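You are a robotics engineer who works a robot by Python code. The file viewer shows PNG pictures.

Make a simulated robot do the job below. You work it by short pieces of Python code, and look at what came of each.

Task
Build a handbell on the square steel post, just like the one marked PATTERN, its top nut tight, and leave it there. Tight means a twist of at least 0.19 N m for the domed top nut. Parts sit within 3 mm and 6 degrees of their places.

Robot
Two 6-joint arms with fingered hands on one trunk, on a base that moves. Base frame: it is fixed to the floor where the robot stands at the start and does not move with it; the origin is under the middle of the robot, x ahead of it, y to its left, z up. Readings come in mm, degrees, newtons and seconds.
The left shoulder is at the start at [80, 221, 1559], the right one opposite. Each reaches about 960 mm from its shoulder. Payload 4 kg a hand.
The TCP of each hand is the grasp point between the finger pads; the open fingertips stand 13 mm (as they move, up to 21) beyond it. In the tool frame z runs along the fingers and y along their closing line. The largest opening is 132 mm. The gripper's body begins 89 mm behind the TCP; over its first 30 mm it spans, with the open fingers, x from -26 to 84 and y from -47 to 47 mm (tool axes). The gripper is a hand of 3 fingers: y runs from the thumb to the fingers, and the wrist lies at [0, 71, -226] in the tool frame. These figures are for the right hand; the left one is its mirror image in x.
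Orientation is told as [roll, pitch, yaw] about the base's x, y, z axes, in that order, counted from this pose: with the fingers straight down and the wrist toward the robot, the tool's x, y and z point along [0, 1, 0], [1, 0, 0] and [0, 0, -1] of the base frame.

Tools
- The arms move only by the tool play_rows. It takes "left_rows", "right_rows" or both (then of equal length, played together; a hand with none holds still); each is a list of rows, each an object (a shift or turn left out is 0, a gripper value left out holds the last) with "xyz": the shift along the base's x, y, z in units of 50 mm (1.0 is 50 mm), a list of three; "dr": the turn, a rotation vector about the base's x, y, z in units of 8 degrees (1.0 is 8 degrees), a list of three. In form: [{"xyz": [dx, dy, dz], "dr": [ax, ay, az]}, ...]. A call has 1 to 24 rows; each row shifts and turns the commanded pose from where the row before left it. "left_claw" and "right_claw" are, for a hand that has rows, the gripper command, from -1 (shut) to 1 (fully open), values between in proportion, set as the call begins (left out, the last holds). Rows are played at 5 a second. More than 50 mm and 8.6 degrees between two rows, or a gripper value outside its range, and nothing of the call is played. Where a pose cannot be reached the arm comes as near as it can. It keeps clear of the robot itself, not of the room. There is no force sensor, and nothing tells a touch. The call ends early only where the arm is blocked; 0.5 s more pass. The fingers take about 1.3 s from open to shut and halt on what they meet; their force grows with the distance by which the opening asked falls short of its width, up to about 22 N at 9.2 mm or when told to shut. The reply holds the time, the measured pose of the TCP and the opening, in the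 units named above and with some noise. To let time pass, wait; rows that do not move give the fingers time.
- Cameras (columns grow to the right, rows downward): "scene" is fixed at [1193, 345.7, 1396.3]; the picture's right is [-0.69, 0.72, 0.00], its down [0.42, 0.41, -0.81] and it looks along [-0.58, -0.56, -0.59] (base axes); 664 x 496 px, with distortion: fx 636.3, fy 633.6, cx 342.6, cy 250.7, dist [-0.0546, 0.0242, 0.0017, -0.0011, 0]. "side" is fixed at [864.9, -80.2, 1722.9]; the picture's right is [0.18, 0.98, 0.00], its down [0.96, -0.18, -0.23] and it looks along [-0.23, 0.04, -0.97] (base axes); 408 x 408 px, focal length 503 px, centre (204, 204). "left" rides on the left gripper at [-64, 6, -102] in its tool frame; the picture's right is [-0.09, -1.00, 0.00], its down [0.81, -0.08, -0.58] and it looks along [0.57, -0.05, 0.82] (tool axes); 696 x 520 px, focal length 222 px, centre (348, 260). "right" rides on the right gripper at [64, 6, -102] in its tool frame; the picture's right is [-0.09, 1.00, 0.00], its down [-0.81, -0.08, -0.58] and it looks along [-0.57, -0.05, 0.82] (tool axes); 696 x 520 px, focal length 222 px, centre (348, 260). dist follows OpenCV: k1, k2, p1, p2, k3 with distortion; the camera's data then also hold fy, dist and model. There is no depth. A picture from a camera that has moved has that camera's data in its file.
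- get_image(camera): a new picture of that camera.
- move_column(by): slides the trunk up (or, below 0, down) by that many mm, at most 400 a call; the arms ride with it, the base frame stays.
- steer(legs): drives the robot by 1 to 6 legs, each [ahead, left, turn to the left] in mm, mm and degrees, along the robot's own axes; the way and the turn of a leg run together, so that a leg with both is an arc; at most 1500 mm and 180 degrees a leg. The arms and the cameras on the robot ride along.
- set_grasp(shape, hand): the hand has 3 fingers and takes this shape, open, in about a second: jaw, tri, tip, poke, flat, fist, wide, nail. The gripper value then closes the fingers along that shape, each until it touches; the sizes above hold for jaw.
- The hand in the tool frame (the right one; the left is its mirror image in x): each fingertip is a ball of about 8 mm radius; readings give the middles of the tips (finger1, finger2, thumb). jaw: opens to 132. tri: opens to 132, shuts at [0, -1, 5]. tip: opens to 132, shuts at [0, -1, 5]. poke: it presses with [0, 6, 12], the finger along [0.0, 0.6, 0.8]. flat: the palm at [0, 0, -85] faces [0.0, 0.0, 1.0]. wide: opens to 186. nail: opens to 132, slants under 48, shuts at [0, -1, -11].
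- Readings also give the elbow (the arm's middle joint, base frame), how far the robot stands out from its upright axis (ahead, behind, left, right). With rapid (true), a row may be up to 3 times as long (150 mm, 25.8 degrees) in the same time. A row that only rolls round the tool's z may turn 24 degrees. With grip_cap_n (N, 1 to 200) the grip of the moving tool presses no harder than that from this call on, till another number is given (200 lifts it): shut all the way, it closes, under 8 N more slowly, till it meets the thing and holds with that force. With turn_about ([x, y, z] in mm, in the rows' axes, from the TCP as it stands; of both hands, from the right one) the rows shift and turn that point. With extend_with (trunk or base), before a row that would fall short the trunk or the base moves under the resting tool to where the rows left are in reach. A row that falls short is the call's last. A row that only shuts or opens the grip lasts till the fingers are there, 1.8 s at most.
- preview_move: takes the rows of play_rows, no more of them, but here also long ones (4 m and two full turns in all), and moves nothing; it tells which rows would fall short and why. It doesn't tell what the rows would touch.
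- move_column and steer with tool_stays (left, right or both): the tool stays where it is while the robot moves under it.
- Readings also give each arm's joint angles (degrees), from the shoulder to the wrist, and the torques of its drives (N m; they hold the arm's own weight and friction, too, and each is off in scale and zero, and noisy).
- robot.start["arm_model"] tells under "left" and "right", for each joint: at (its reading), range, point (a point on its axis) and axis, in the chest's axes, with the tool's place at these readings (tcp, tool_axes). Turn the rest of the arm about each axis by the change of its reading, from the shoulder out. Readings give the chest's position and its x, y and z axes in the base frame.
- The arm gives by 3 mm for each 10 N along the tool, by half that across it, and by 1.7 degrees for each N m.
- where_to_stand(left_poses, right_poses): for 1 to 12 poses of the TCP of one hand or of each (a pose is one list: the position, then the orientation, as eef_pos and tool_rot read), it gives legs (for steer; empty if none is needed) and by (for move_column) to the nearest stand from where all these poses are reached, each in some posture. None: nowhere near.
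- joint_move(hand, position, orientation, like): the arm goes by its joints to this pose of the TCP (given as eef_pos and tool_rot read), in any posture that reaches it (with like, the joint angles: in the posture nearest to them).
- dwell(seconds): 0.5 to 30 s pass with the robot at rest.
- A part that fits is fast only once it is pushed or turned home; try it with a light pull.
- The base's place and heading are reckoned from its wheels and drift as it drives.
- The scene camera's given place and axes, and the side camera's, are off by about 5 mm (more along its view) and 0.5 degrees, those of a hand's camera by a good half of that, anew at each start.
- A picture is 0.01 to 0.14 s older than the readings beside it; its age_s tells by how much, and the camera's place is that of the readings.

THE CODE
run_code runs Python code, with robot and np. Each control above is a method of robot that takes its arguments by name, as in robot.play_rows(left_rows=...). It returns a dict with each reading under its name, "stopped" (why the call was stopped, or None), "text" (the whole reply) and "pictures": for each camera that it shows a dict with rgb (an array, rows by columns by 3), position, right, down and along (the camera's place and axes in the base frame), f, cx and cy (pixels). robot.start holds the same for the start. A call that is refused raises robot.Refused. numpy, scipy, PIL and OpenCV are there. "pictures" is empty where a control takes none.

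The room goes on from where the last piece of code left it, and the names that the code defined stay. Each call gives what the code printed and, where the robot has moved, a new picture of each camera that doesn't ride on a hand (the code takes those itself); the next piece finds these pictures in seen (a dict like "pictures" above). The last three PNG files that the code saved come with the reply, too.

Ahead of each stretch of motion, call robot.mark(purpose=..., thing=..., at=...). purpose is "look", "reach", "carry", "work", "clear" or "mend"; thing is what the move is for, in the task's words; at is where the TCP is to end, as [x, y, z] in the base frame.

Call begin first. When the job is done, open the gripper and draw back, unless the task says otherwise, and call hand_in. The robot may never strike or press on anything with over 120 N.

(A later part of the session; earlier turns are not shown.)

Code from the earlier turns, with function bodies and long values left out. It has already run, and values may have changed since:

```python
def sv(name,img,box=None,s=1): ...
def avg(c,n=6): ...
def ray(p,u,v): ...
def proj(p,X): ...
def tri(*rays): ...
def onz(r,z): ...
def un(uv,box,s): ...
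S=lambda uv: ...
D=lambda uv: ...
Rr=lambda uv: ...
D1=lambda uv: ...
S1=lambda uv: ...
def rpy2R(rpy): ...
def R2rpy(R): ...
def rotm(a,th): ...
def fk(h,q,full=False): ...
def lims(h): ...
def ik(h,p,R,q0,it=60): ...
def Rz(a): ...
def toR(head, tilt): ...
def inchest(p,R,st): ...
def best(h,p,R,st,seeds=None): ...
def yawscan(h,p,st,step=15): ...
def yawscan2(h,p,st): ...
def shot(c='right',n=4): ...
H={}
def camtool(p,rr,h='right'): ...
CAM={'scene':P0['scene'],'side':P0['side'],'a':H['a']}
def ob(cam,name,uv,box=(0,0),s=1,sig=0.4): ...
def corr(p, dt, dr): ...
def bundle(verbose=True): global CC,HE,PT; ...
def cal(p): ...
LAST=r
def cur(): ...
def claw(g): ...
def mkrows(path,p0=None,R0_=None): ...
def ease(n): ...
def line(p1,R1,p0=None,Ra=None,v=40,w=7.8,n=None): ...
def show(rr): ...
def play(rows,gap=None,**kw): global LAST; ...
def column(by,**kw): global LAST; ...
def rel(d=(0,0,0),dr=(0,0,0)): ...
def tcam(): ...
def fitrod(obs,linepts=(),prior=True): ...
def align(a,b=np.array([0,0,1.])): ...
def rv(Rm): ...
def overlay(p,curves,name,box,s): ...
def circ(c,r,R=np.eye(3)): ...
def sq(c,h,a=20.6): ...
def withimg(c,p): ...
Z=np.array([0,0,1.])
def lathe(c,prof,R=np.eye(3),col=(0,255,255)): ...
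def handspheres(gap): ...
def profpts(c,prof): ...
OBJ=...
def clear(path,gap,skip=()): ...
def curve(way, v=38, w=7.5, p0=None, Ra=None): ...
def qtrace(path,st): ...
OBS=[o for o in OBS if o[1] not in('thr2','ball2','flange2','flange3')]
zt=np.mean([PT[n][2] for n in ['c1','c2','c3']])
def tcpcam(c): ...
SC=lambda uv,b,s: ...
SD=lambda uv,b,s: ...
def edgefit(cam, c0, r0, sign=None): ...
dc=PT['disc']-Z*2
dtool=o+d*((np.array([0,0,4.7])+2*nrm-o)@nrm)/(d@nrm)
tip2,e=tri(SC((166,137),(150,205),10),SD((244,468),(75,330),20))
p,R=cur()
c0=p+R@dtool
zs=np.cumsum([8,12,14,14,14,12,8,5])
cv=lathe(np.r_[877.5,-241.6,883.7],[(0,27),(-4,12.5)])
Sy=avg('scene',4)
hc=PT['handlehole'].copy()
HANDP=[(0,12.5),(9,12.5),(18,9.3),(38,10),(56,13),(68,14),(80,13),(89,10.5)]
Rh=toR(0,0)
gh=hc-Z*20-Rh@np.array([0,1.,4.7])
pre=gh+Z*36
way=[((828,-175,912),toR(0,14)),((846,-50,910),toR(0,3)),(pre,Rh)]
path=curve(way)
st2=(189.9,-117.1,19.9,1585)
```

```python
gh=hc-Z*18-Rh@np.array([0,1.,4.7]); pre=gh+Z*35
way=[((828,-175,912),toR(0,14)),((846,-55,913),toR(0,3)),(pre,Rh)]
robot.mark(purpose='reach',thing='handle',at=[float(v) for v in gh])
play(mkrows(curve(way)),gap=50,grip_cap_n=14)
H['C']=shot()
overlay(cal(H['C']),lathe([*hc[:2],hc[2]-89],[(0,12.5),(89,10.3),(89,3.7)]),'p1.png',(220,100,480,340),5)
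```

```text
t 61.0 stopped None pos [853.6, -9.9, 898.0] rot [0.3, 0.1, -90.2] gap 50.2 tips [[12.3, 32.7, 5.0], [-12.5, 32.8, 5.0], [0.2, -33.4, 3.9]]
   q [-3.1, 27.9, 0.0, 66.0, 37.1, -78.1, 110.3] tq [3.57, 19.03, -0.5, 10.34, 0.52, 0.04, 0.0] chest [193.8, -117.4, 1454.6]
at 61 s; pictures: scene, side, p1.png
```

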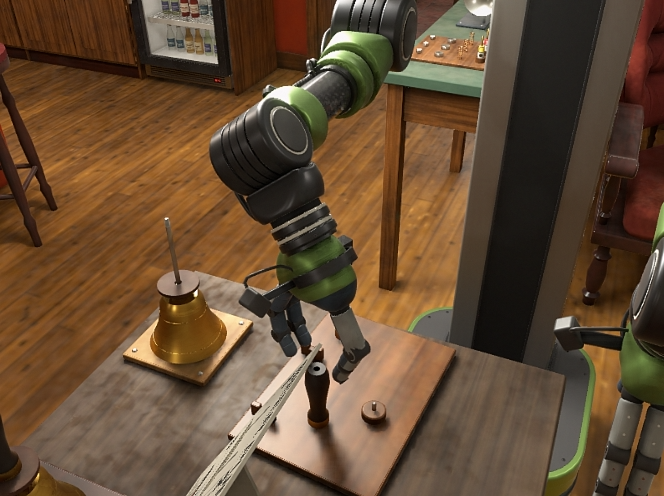

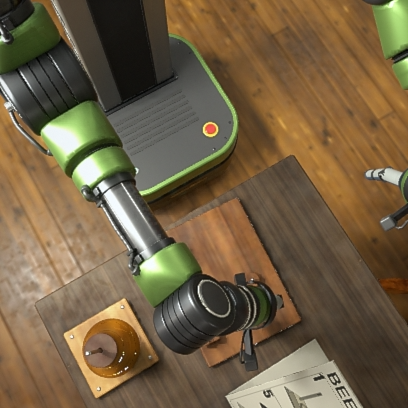

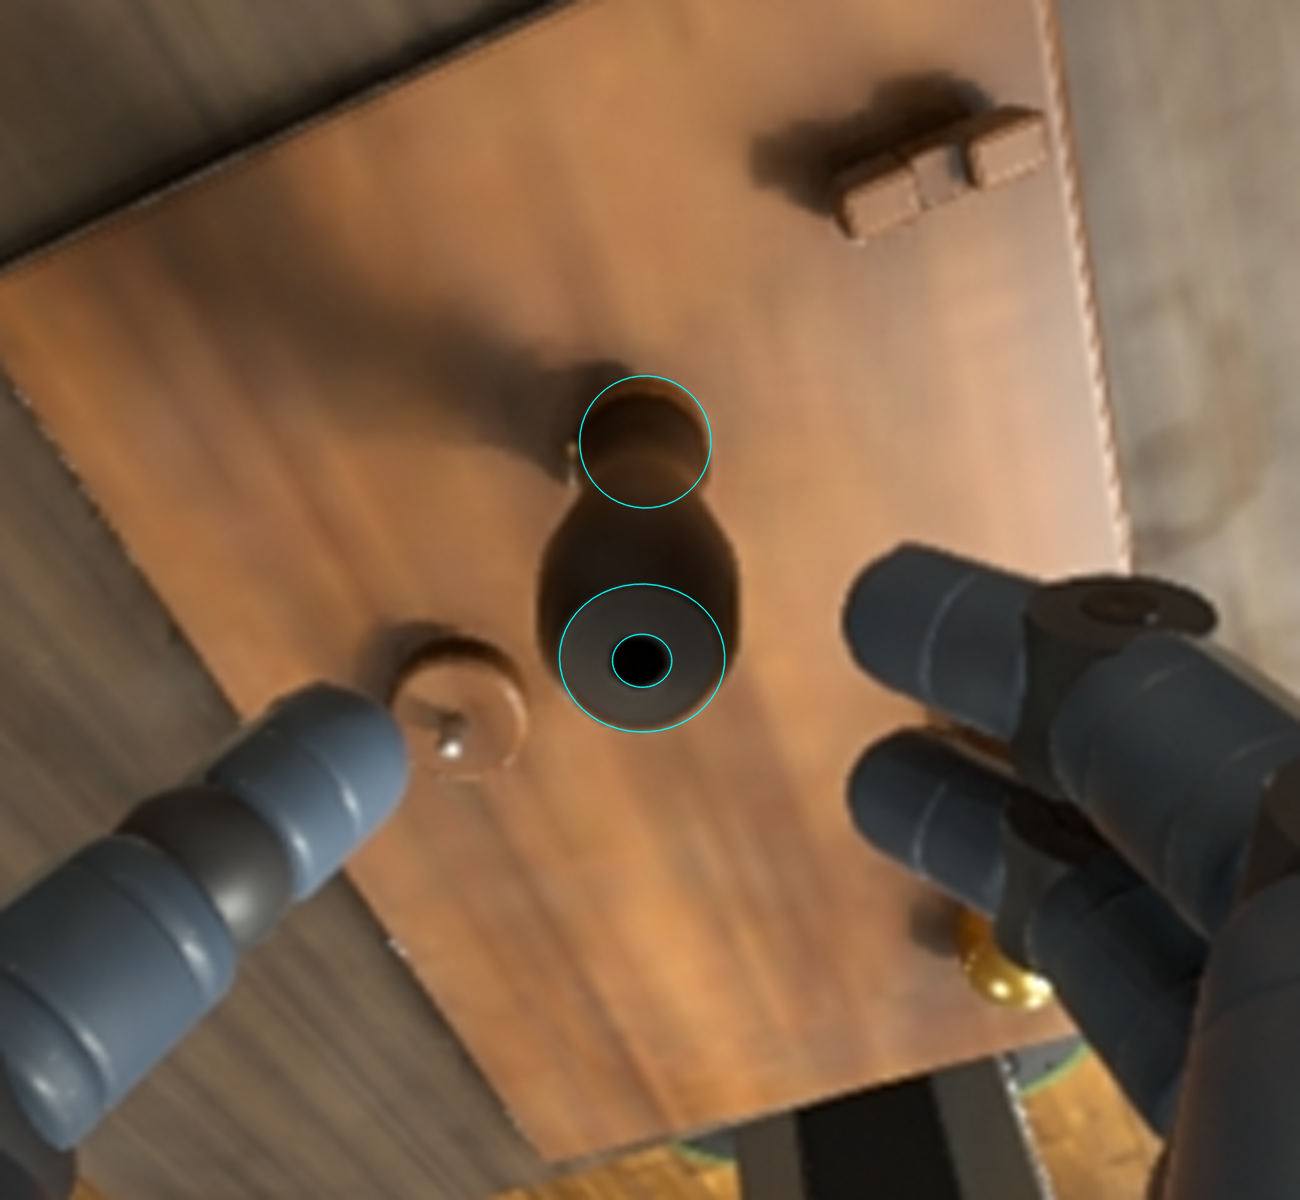

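```python
p,R=cur()
o,d=ray(tcam(),*un((640,661),(220,100),5)); ztool=(R.T@(hc-p))[2]; X=o+d*(ztool-o[2])/d[2]; print(X,R.T@(hc-p))
d=R@(X-np.array([0.3,1.4,4.7-18])); print(d)
play([rel(d*.4),rel(d*.38),rel(d*.22)])
H['D']=shot()
tc=dict(tcam()); tc['rgb']=H['D']['rgb']
overlay(tc,[(circ([0.3,1.4,-13.3],10.3),(0,255,255)),(circ([0.3,1.4,75.7],12.5),(0,255,255))],'p1.png',(260,150,440,330),6)
```

```text
[ 0.65  1.51 20.71] [ 1.21  1.61 20.71]
[  0.53  -0.05 -34.01]
t 62.1 stopped None pos [855.5, -9.9, 864.8] rot [0.2, 0.0, -90.2] gap 50.2 tips [[12.3, 32.7, 5.0], [-12.5, 32.8, 5.0], [0.2, -33.4, 3.9]]
   q [-3.1, 29.0, 0.0, 58.6, 38.1, -73.1, 106.3] tq [3.25, 19.28, -0.54, 9.56, 0.44, -0.1, -0.06] chest [193.9, -117.3, 1454.6]
at 62 s; pictures: scene, side, p1.png
```

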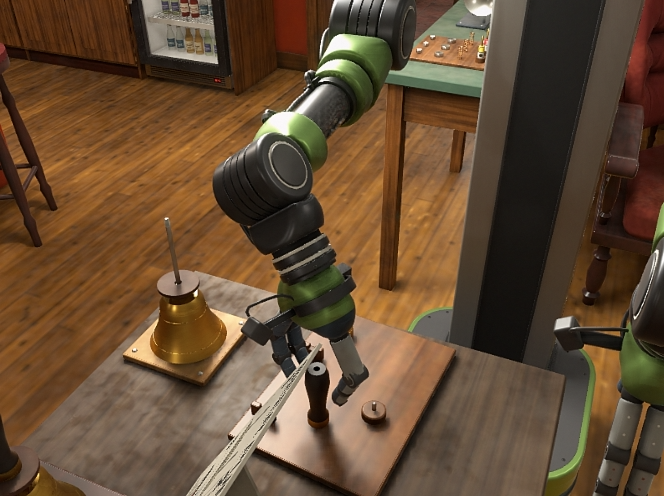

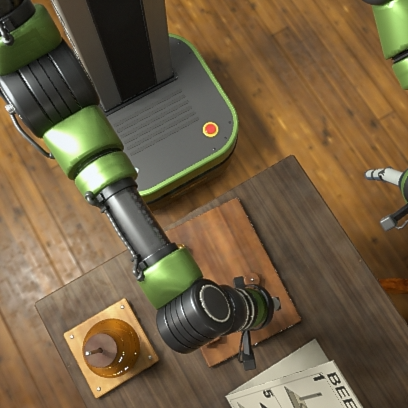

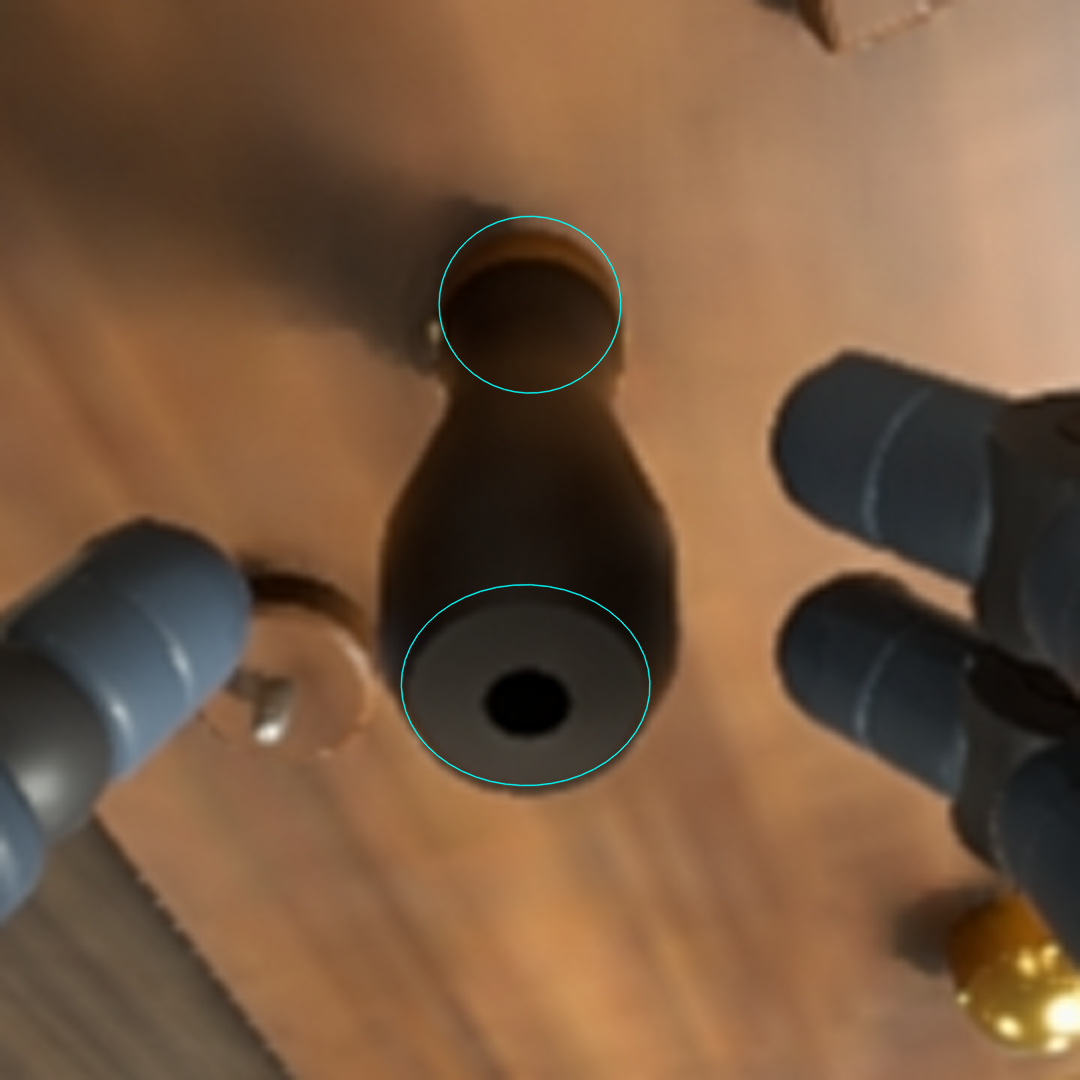

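```python
play([rel((-.8,0,0)),rel(),rel(),rel()],gap=0)
H['E']=shot(); print(LAST['trunk travel left (down, up)'])
tc['rgb']=H['E']['rgb']
overlay(tc,[(circ([0.3,1.4,-13.3],10.3),(0,255,255)),(circ([0.3,1.4,75.7],12.5),(0,255,255))],'p1.png',(260,150,440,330),5)
```

```text
t 64.3 stopped None pos [855.1, -9.7, 865.0] rot [0.1, 0.0, -90.1] gap 20.3 tips [[11.8, 17.1, 5.5], [-12.1, 18.6, 4.6], [-0.3, -18.2, 3.8]]
   q [-3.1, 28.9, 0.0, 58.7, 38.0, -73.2, 106.4] tq [2.9, 19.2, -2.1, 10.34, 0.54, 0.08, -0.07] chest [194.0, -117.3, 1454.6]
[-706.0, 134.0]
at 64 s; pictures: scene, side, p1.png
```

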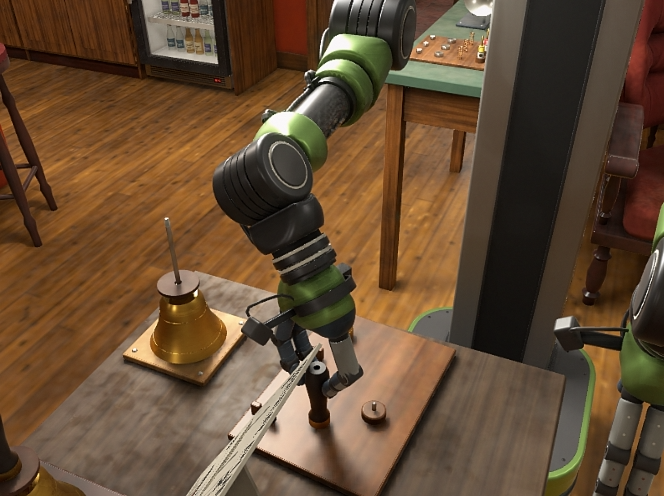

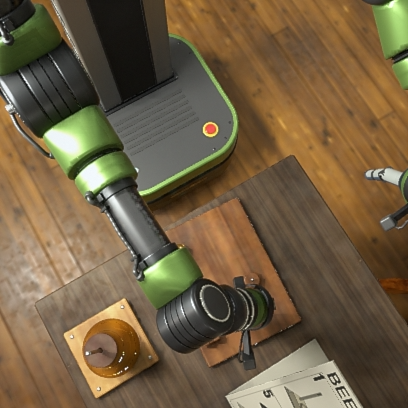

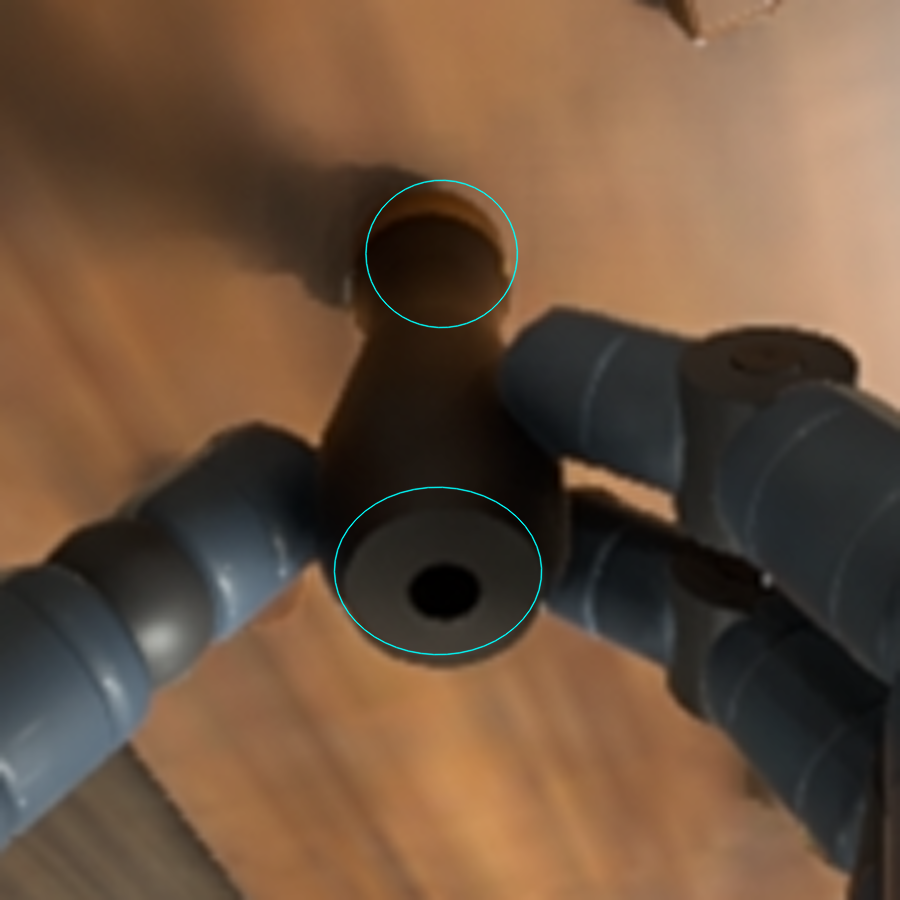

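```python
Sk3=avg('scene',8); Dk3=avg('side',8)
robot.mark(purpose='carry',thing='handle',at=[877,-241,961])
column(132)
H['F']=shot(); Sf=avg('scene',6)
tc['rgb']=H['F']['rgb']
overlay(tc,[(circ([0.3,1.4,-13.3],10.3),(0,255,255)),(circ([0.3,1.4,75.7],12.5),(0,255,255))],'p1.png',(260,150,440,330),6)
sv('p2.png',Sf['rgb'],(275,250,355,365),10)
```

```text
t 66.5 stopped None pos [855.2, -8.9, 995.9] rot [0.1, 0.0, -90.1] gap 19.8 tips [[12.4, 18.1, 5.0], [-11.7, 18.3, 6.4], [0.0, -18.4, 4.1]]
   q [-3.0, 28.8, 0.0, 59.2, 38.0, -73.5, 106.6] tq [3.23, 18.65, -1.16, 12.04, 0.44, -0.14, -0.03] chest [195.4, -117.4, 1584.9]
at 67 s; pictures: scene, side, p1.png, p2.png
```

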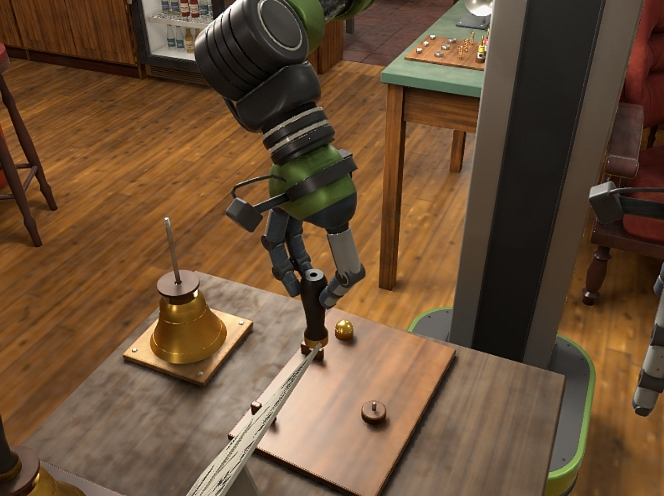

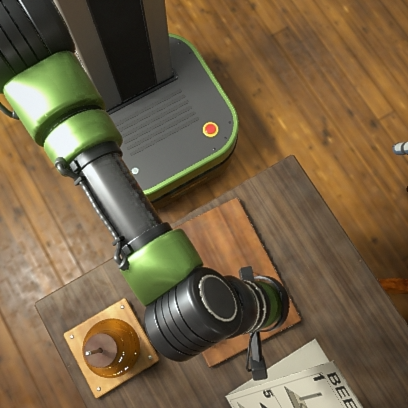

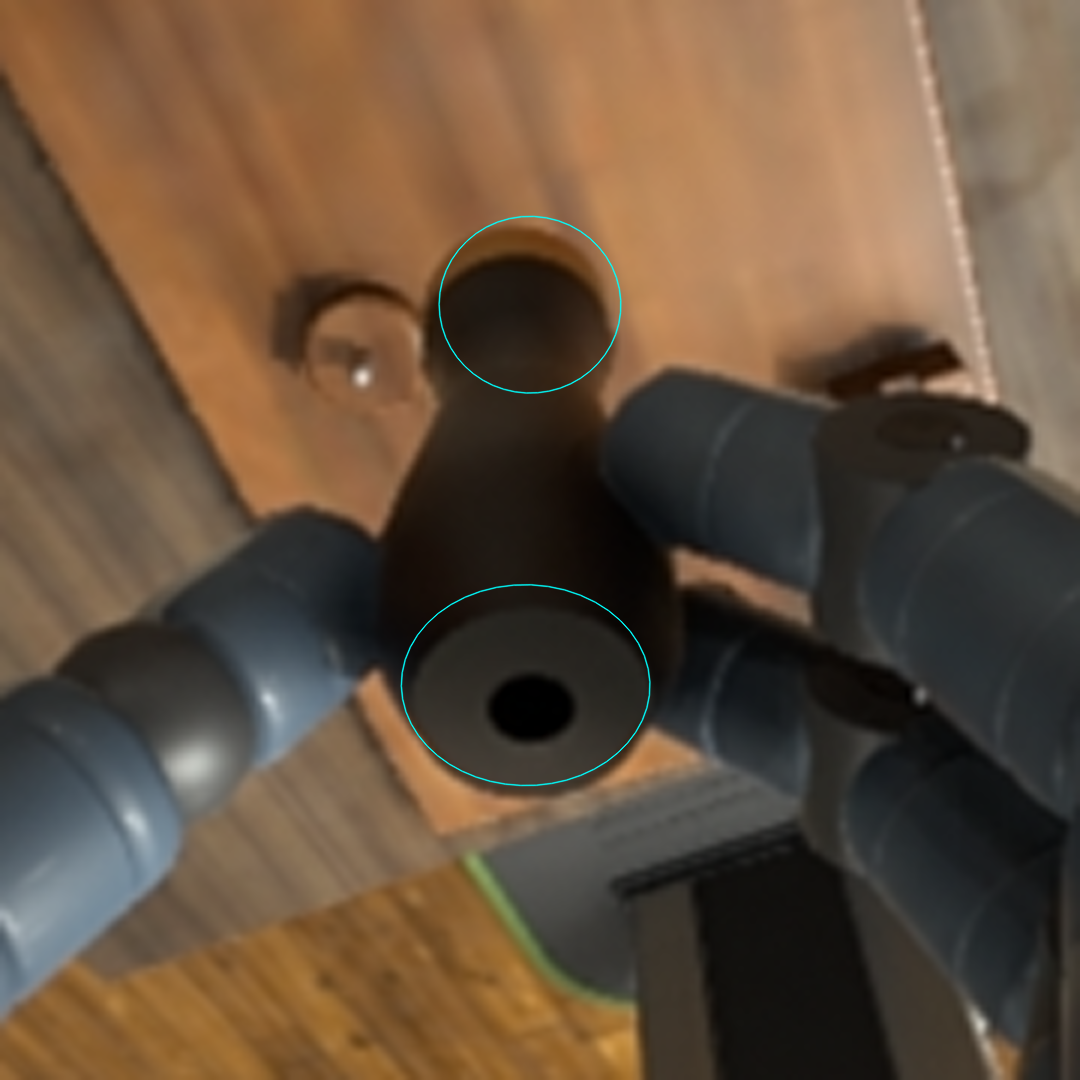

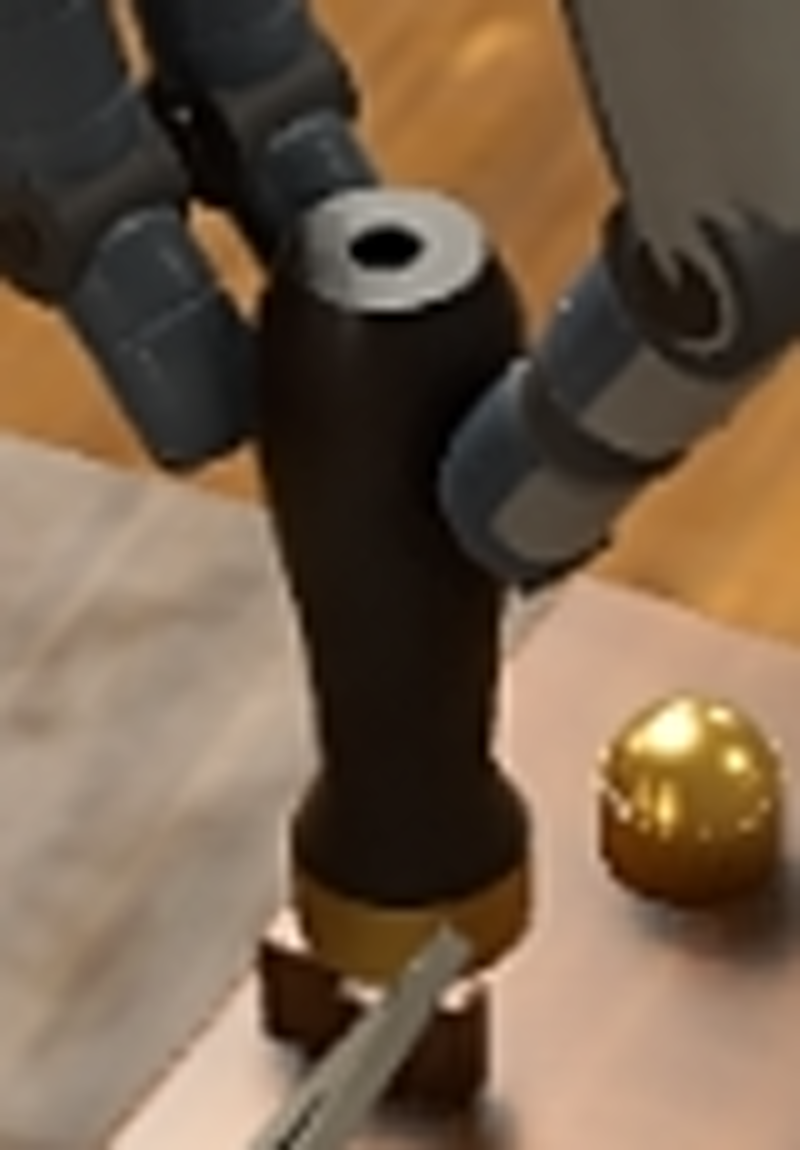

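```python
p,R=cur()
ht=np.array([-.9,1.9,-13.3]); hb=np.array([-.9,-.3,75.7]); a=R@(ht-hb); a/=np.linalg.norm(a)
Rh2=align(a)@R; print(R2rpy(Rh2))
top=np.r_[tip2[:2],995]-Rh2@hb
way=[(p+np.array([3,-60,52]),R),(top+np.array([-5,62,6]),Rh2),(top+np.array([-1,8,4]),Rh2),(top,Rh2)]
path=curve(way,v=36); print([np.round(x[0]).tolist() for x in path]); print(robot.preview_move(right_rows=mkrows(path))['text'])
play(mkrows(path))
H['G']=shot(); Sg=avg('scene',8); Dg=avg('side',4)
cv=lathe(np.r_[tip2[:2],995],[(0,12.5),(9,12.5),(89,10.3),(89,3.7)])+[(np.array([np.r_[tip2[:2],885],np.r_[tip2[:2],984]]),(255,0,0))]
overlay(withimg('scene',Sg),cv,'p1.png',(120,120,200,250),9); overlay(cal(H['G']),cv,'p2.png',(260,130,440,330),6); sv('p3.png',Dk3['rgb'],(75,330,130,370),20)
```

```text
[  0.    -1.42 -90.1 ]
[[855.0, -20.0, 1009.0], [857.0, -43.0, 1032.0], [858.0, -70.0, 1048.0], [862.0, -100.0, 1060.0], [866.0, -130.0, 1070.0], [871.0, -161.0, 1076.0], [874.0, -193.0, 1077.0], [876.0, -225.0, 1075.0], [878.0, -241.0, 1071.0]]
every row is in reach
right fingertips at the last pose, as now bent (base frame): [[889.0, -260.0, 1067.0], [865.0, -261.0, 1066.0], [877.0, -223.0, 1067.0]]
t 69.3 stopped None pos [875.7, -243.0, 1072.4] rot [-0.1, -1.3, -90.1] gap 19.6 tips [[12.3, 17.3, 4.8], [-11.7, 18.3, 6.4], [0.0, -18.4, 4.1]]
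   q [21.1, 24.6, 0.0, 78.8, 39.6, -101.0, 97.7] tq [2.37, 17.23, -0.36, 10.98, 0.51, -0.12, -0.06] chest [196.6, -117.0, 1585.3]
at 69 s; pictures: scene, side, p1.png, p2.png, p3.png
```

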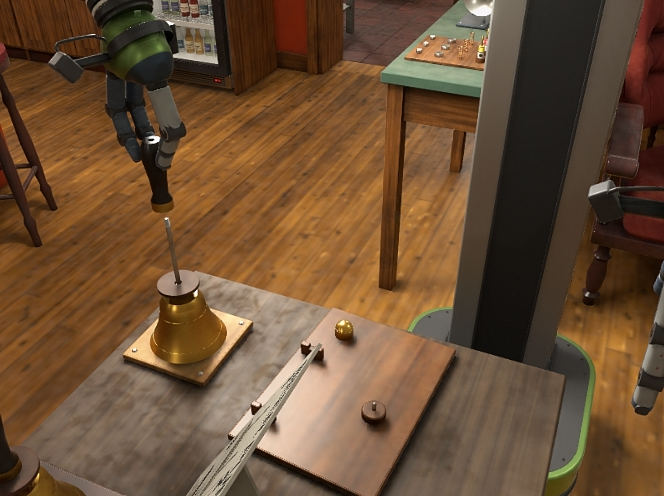

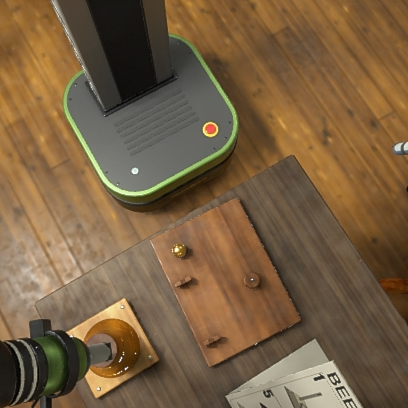

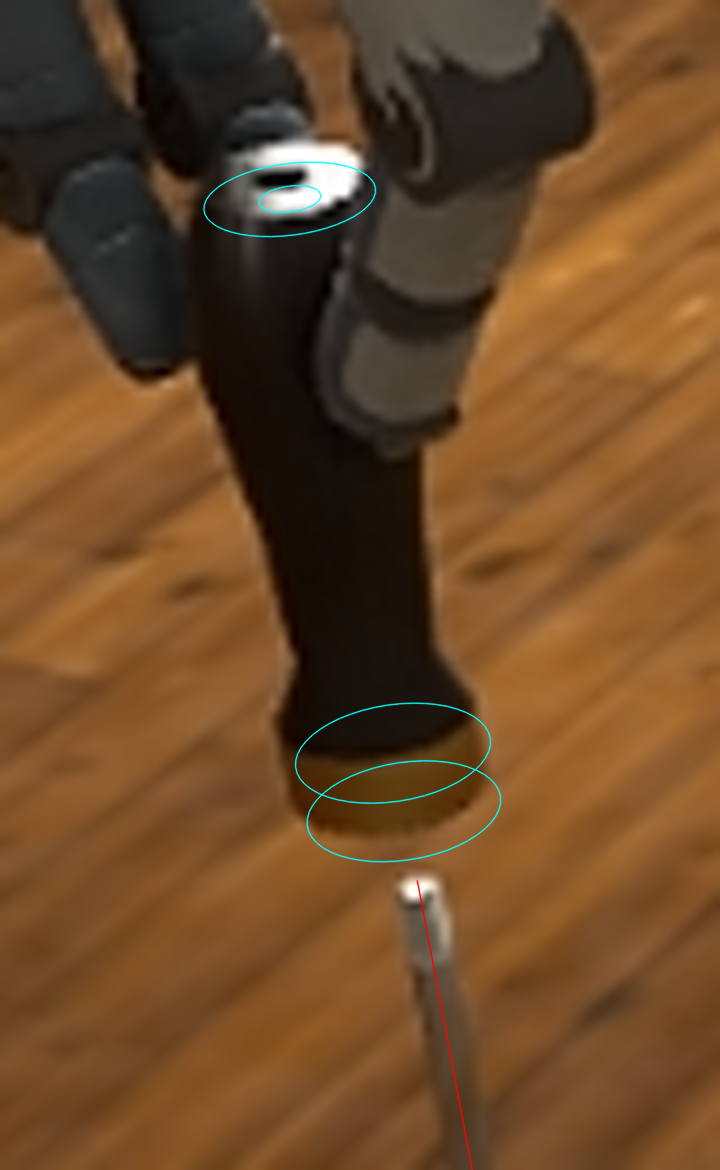

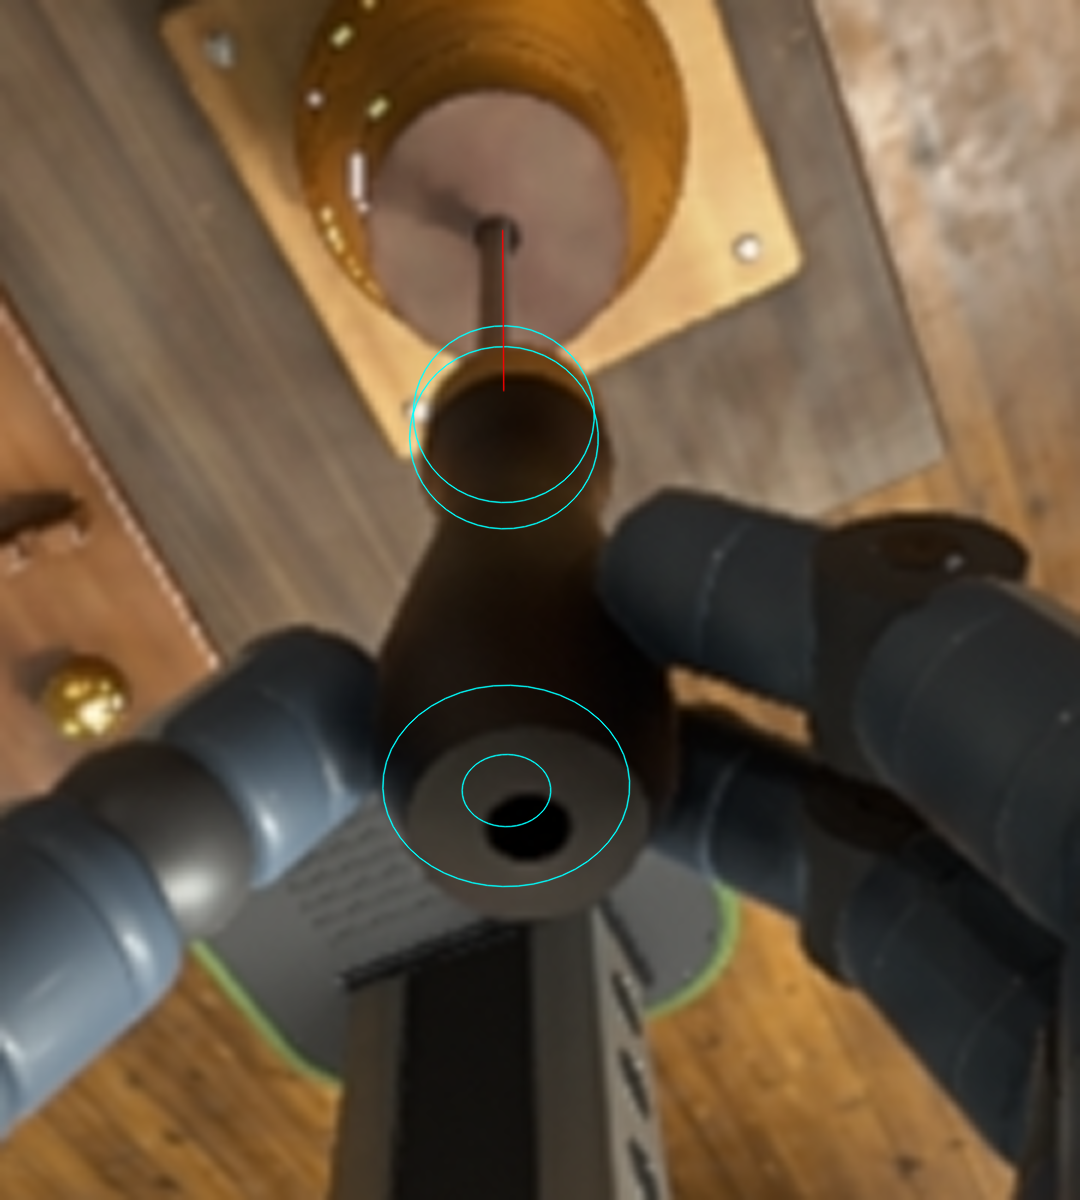

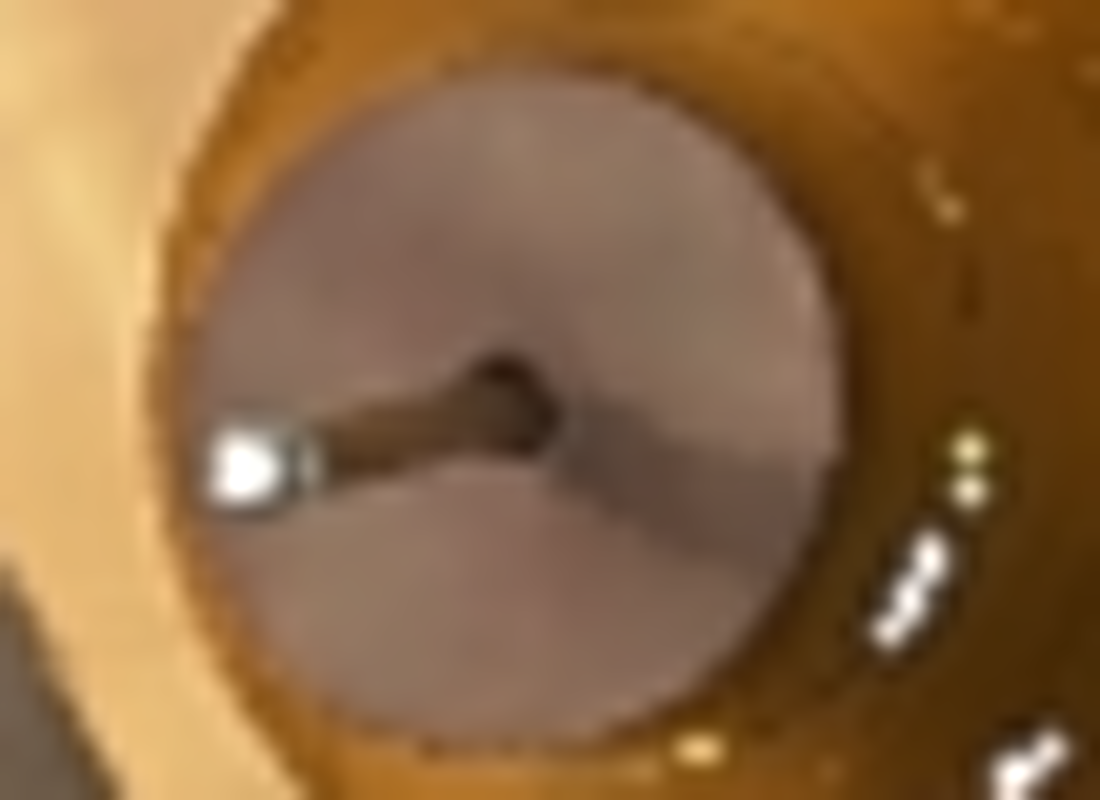

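```python
CAM['G']=H['G']; GG=((260,130),6); GS=((120,120),9)
ob('G','s2',(219,47),*GG,.4);ob('G','s4',(748,246),*GG,.4);ob('G','s1',(417,411),*GG,.6)
ob('G','dh2',(497,238),*GG,.3);ob('side','dh2',(512,408),(75,330),20,.3);ob('scene','dh2',(385,622),(130,205),8,.4)
ob('G','htop',(527,826),*GG,.4);ob('scene','htop',(282,180),*GS,.4)
ob('G','hbot',(514,433),*GG,.4);ob('scene','hbot',(388,785),*GS,.3)
ob('scene','tip3',(420,890),*GS,.3);ob('side','tip3',(242,468),(75,330),20,.3)
CAM['B']=H['B']; BB=((200,0),4)
ob('B','s2',(308,602),*BB);ob('B','s3',(704,385),*BB);ob('B','s4',(866,812),*BB);ob('B','s1',(499,982),*BB);ob('B','dh2',(577,637),*BB,.5);ob('B','tip3',(439,170),*BB,1.5)
bundle(False)
for n in ['htop','hbot','tip3','tipK','dh2']: print(n,PT[n],[(c,np.round(proj(CC[c],PT[n])[0]-uv,1).tolist()) for c,m,uv,sg in OBS if m==n])
print(HE)
cv=lathe(PT['hbot'],[(0,12.5),(9,12.5)])+[(np.array([PT['dh2'],PT['tip3']]),(255,0,0))]
overlay(withimg('scene',Sg),cv,'p1.png',(140,185,190,245),16); overlay(CC['G'],cv,'p2.png',(310,150,380,230),12)
```

```text
htop [ 875.62 -244.64 1086.02] [('G', [0.0, -0.1]), ('scene', [0.1, -0.1])]
hbot [ 876.81 -244.76  998.4 ] [('G', [0.0, -0.0]), ('scene', [0.0, -0.0])]
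tip3 [ 876.61 -242.27  982.97] [('scene', [-0.1, -0.1]), ('side', [0.2, -0.0]), ('B', [0.1, 0.2])]
tipK [ 876.46 -242.63  984.48] [('k', [-0.1, 0.1]), ('scene', [-0.1, -0.1]), ('side', [-0.0, -0.0])]
dh2 [ 876.79 -242.76  884.64] [('G', [0.1, -0.3]), ('side', [-0.2, -0.3]), ('scene', [0.3, -0.1]), ('B', [-0.3, -0.0])]
[ 1.98 -0.67 -1.44  0.11  0.04 -0.3 ]
at 69 s; pictures: p1.png, p2.png
```

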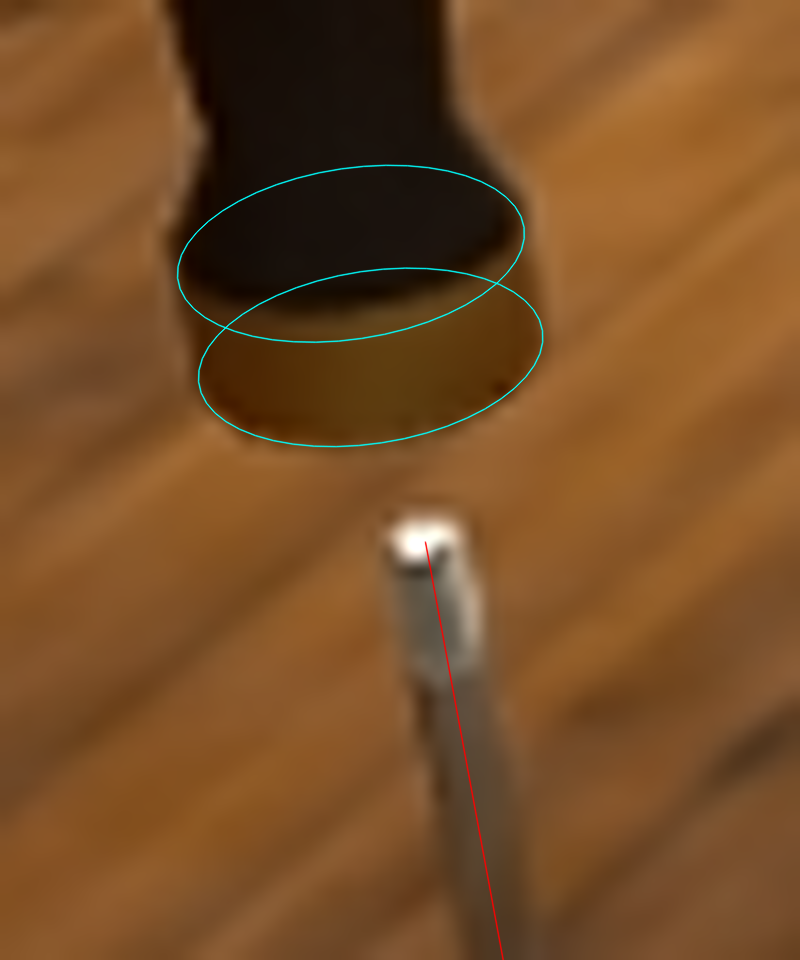

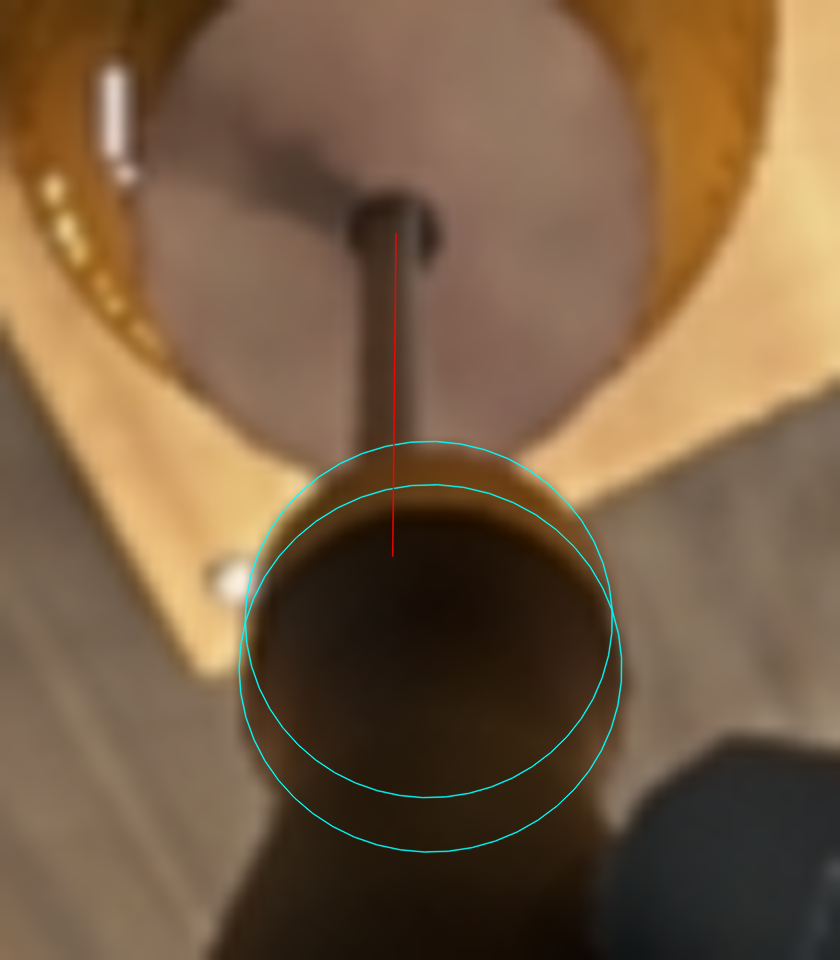

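```python
p,R=cur()
dR=rotm(np.array([0,1.,0]),np.radians(.55)); b=PT['hbot']
d=np.array([-.2,2.6,0])+(dR-np.eye(3))@(p-b); print(d)
play([rel(d-Z*6,rv(dR)),rel(-Z*5)])
H['I']=shot(); Sg=avg('scene',8)
cv=lathe(np.r_[PT['tip3'][:2],987.4],[(0,12.5),(11,12.7)])+[(np.array([PT['dh2'],PT['tip3']]),(255,0,0))]
overlay(withimg('scene',Sg),cv,'p1.png',(140,185,190,245),16); overlay(cal(H['I']),cv,'p2.png',(285,125,400,230),9)
```

```text
[0.51 2.6  0.01]
t 70.1 stopped None pos [877.5, -239.9, 1063.2] rot [-0.6, -1.7, -90.2] gap 19.6 tips [[12.3, 17.3, 4.8], [-11.7, 18.3, 6.4], [0.0, -18.4, 4.1]]
   q [20.5, 24.8, 0.0, 76.8, 39.0, -99.6, 97.1] tq [2.64, 18.12, -1.14, 10.9, 0.4, -0.03, -0.06] chest [196.9, -116.8, 1585.3]
at 70 s; pictures: scene, side, p1.png, p2.png
```

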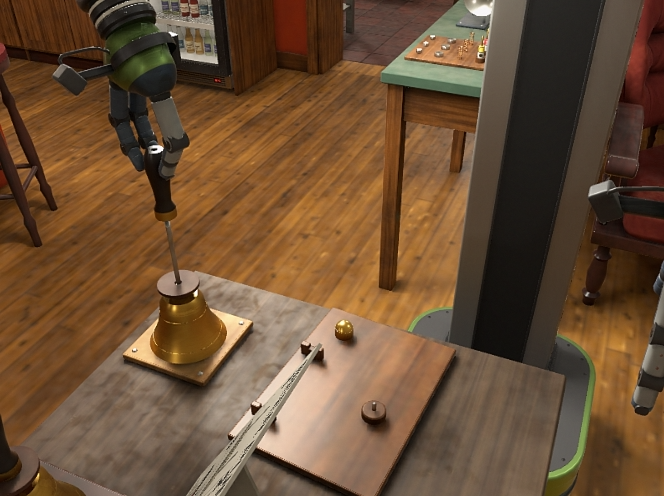

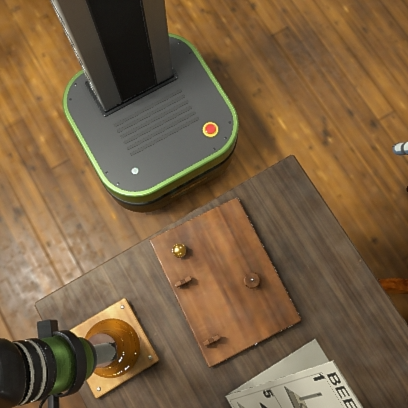

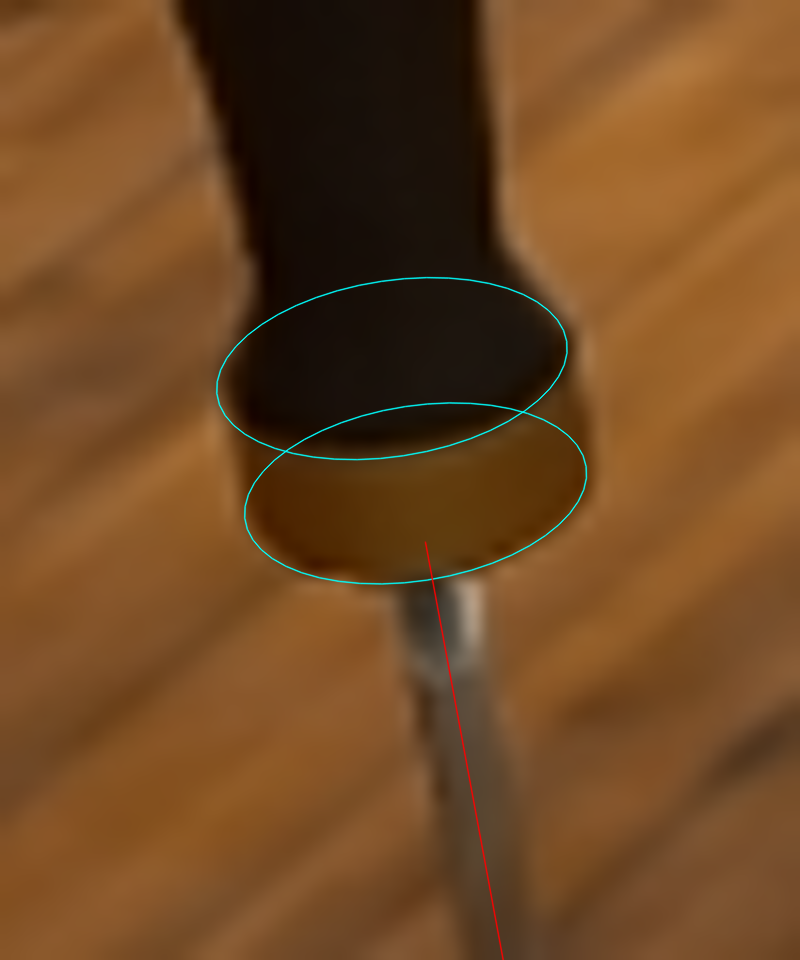

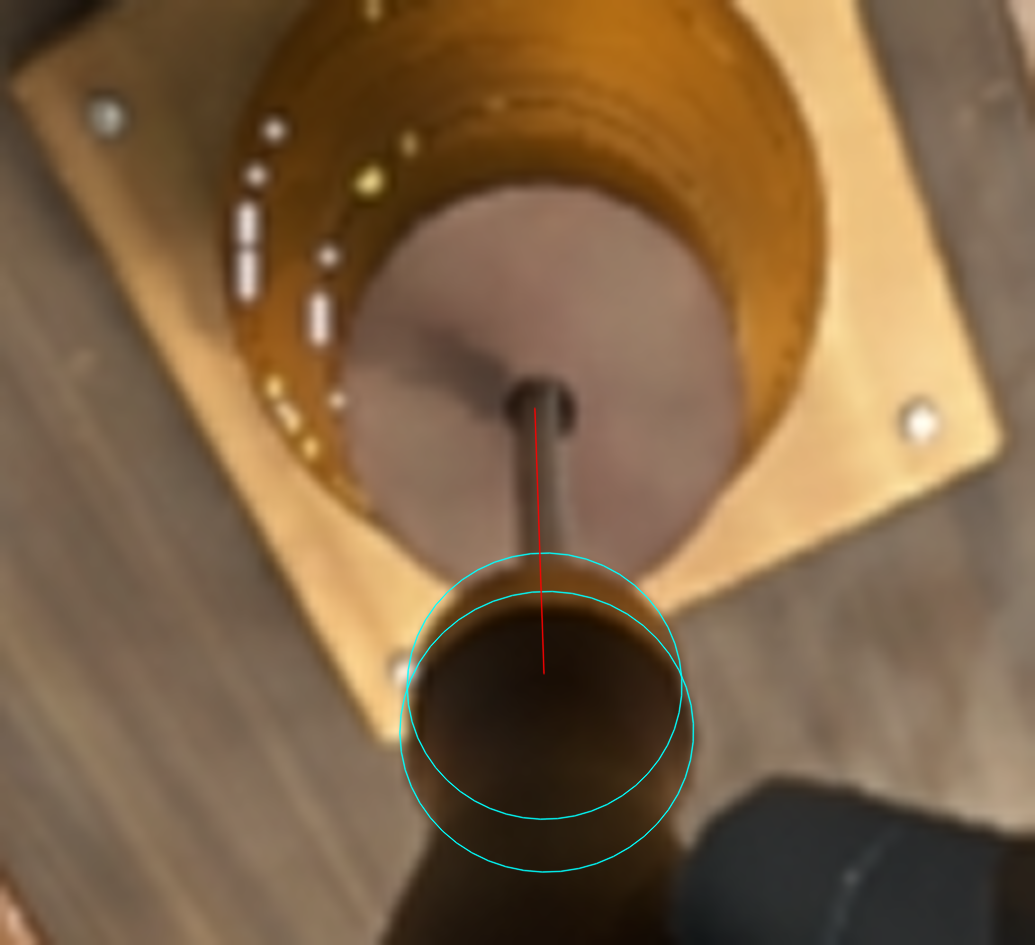

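```python
play([rel((.2,0,-3)),rel(-Z*3),rel(-Z*3),rel(-Z*4)])
H['J']=shot(); Sg=avg('scene',4)
cv=lathe(np.r_[PT['tip3'][:2],974.4],[(0,12.5),(11,12.7),(88,10.3)])+[(np.array([PT['dh2'],PT['tip3']]),(255,0,0))]
overlay(withimg('scene',Sg),cv,'p1.png',(120,130,200,260),8); overlay(cal(H['J']),cv,'p2.png',(260,130,440,330),5)
```

```text
t 71.3 stopped None pos [877.3, -240.6, 1046.8] rot [-0.6, -1.7, -90.2] gap 19.6 tips [[12.3, 17.3, 4.8], [-11.7, 18.3, 6.4], [0.0, -18.4, 4.1]]
   q [20.6, 24.7, 0.0, 74.6, 38.8, -97.9, 95.7] tq [3.21, 17.27, -1.21, 10.28, 0.56, 0.01, -0.09] chest [196.7, -116.9, 1585.3]
at 71 s; pictures: scene, side, p1.png, p2.png
```

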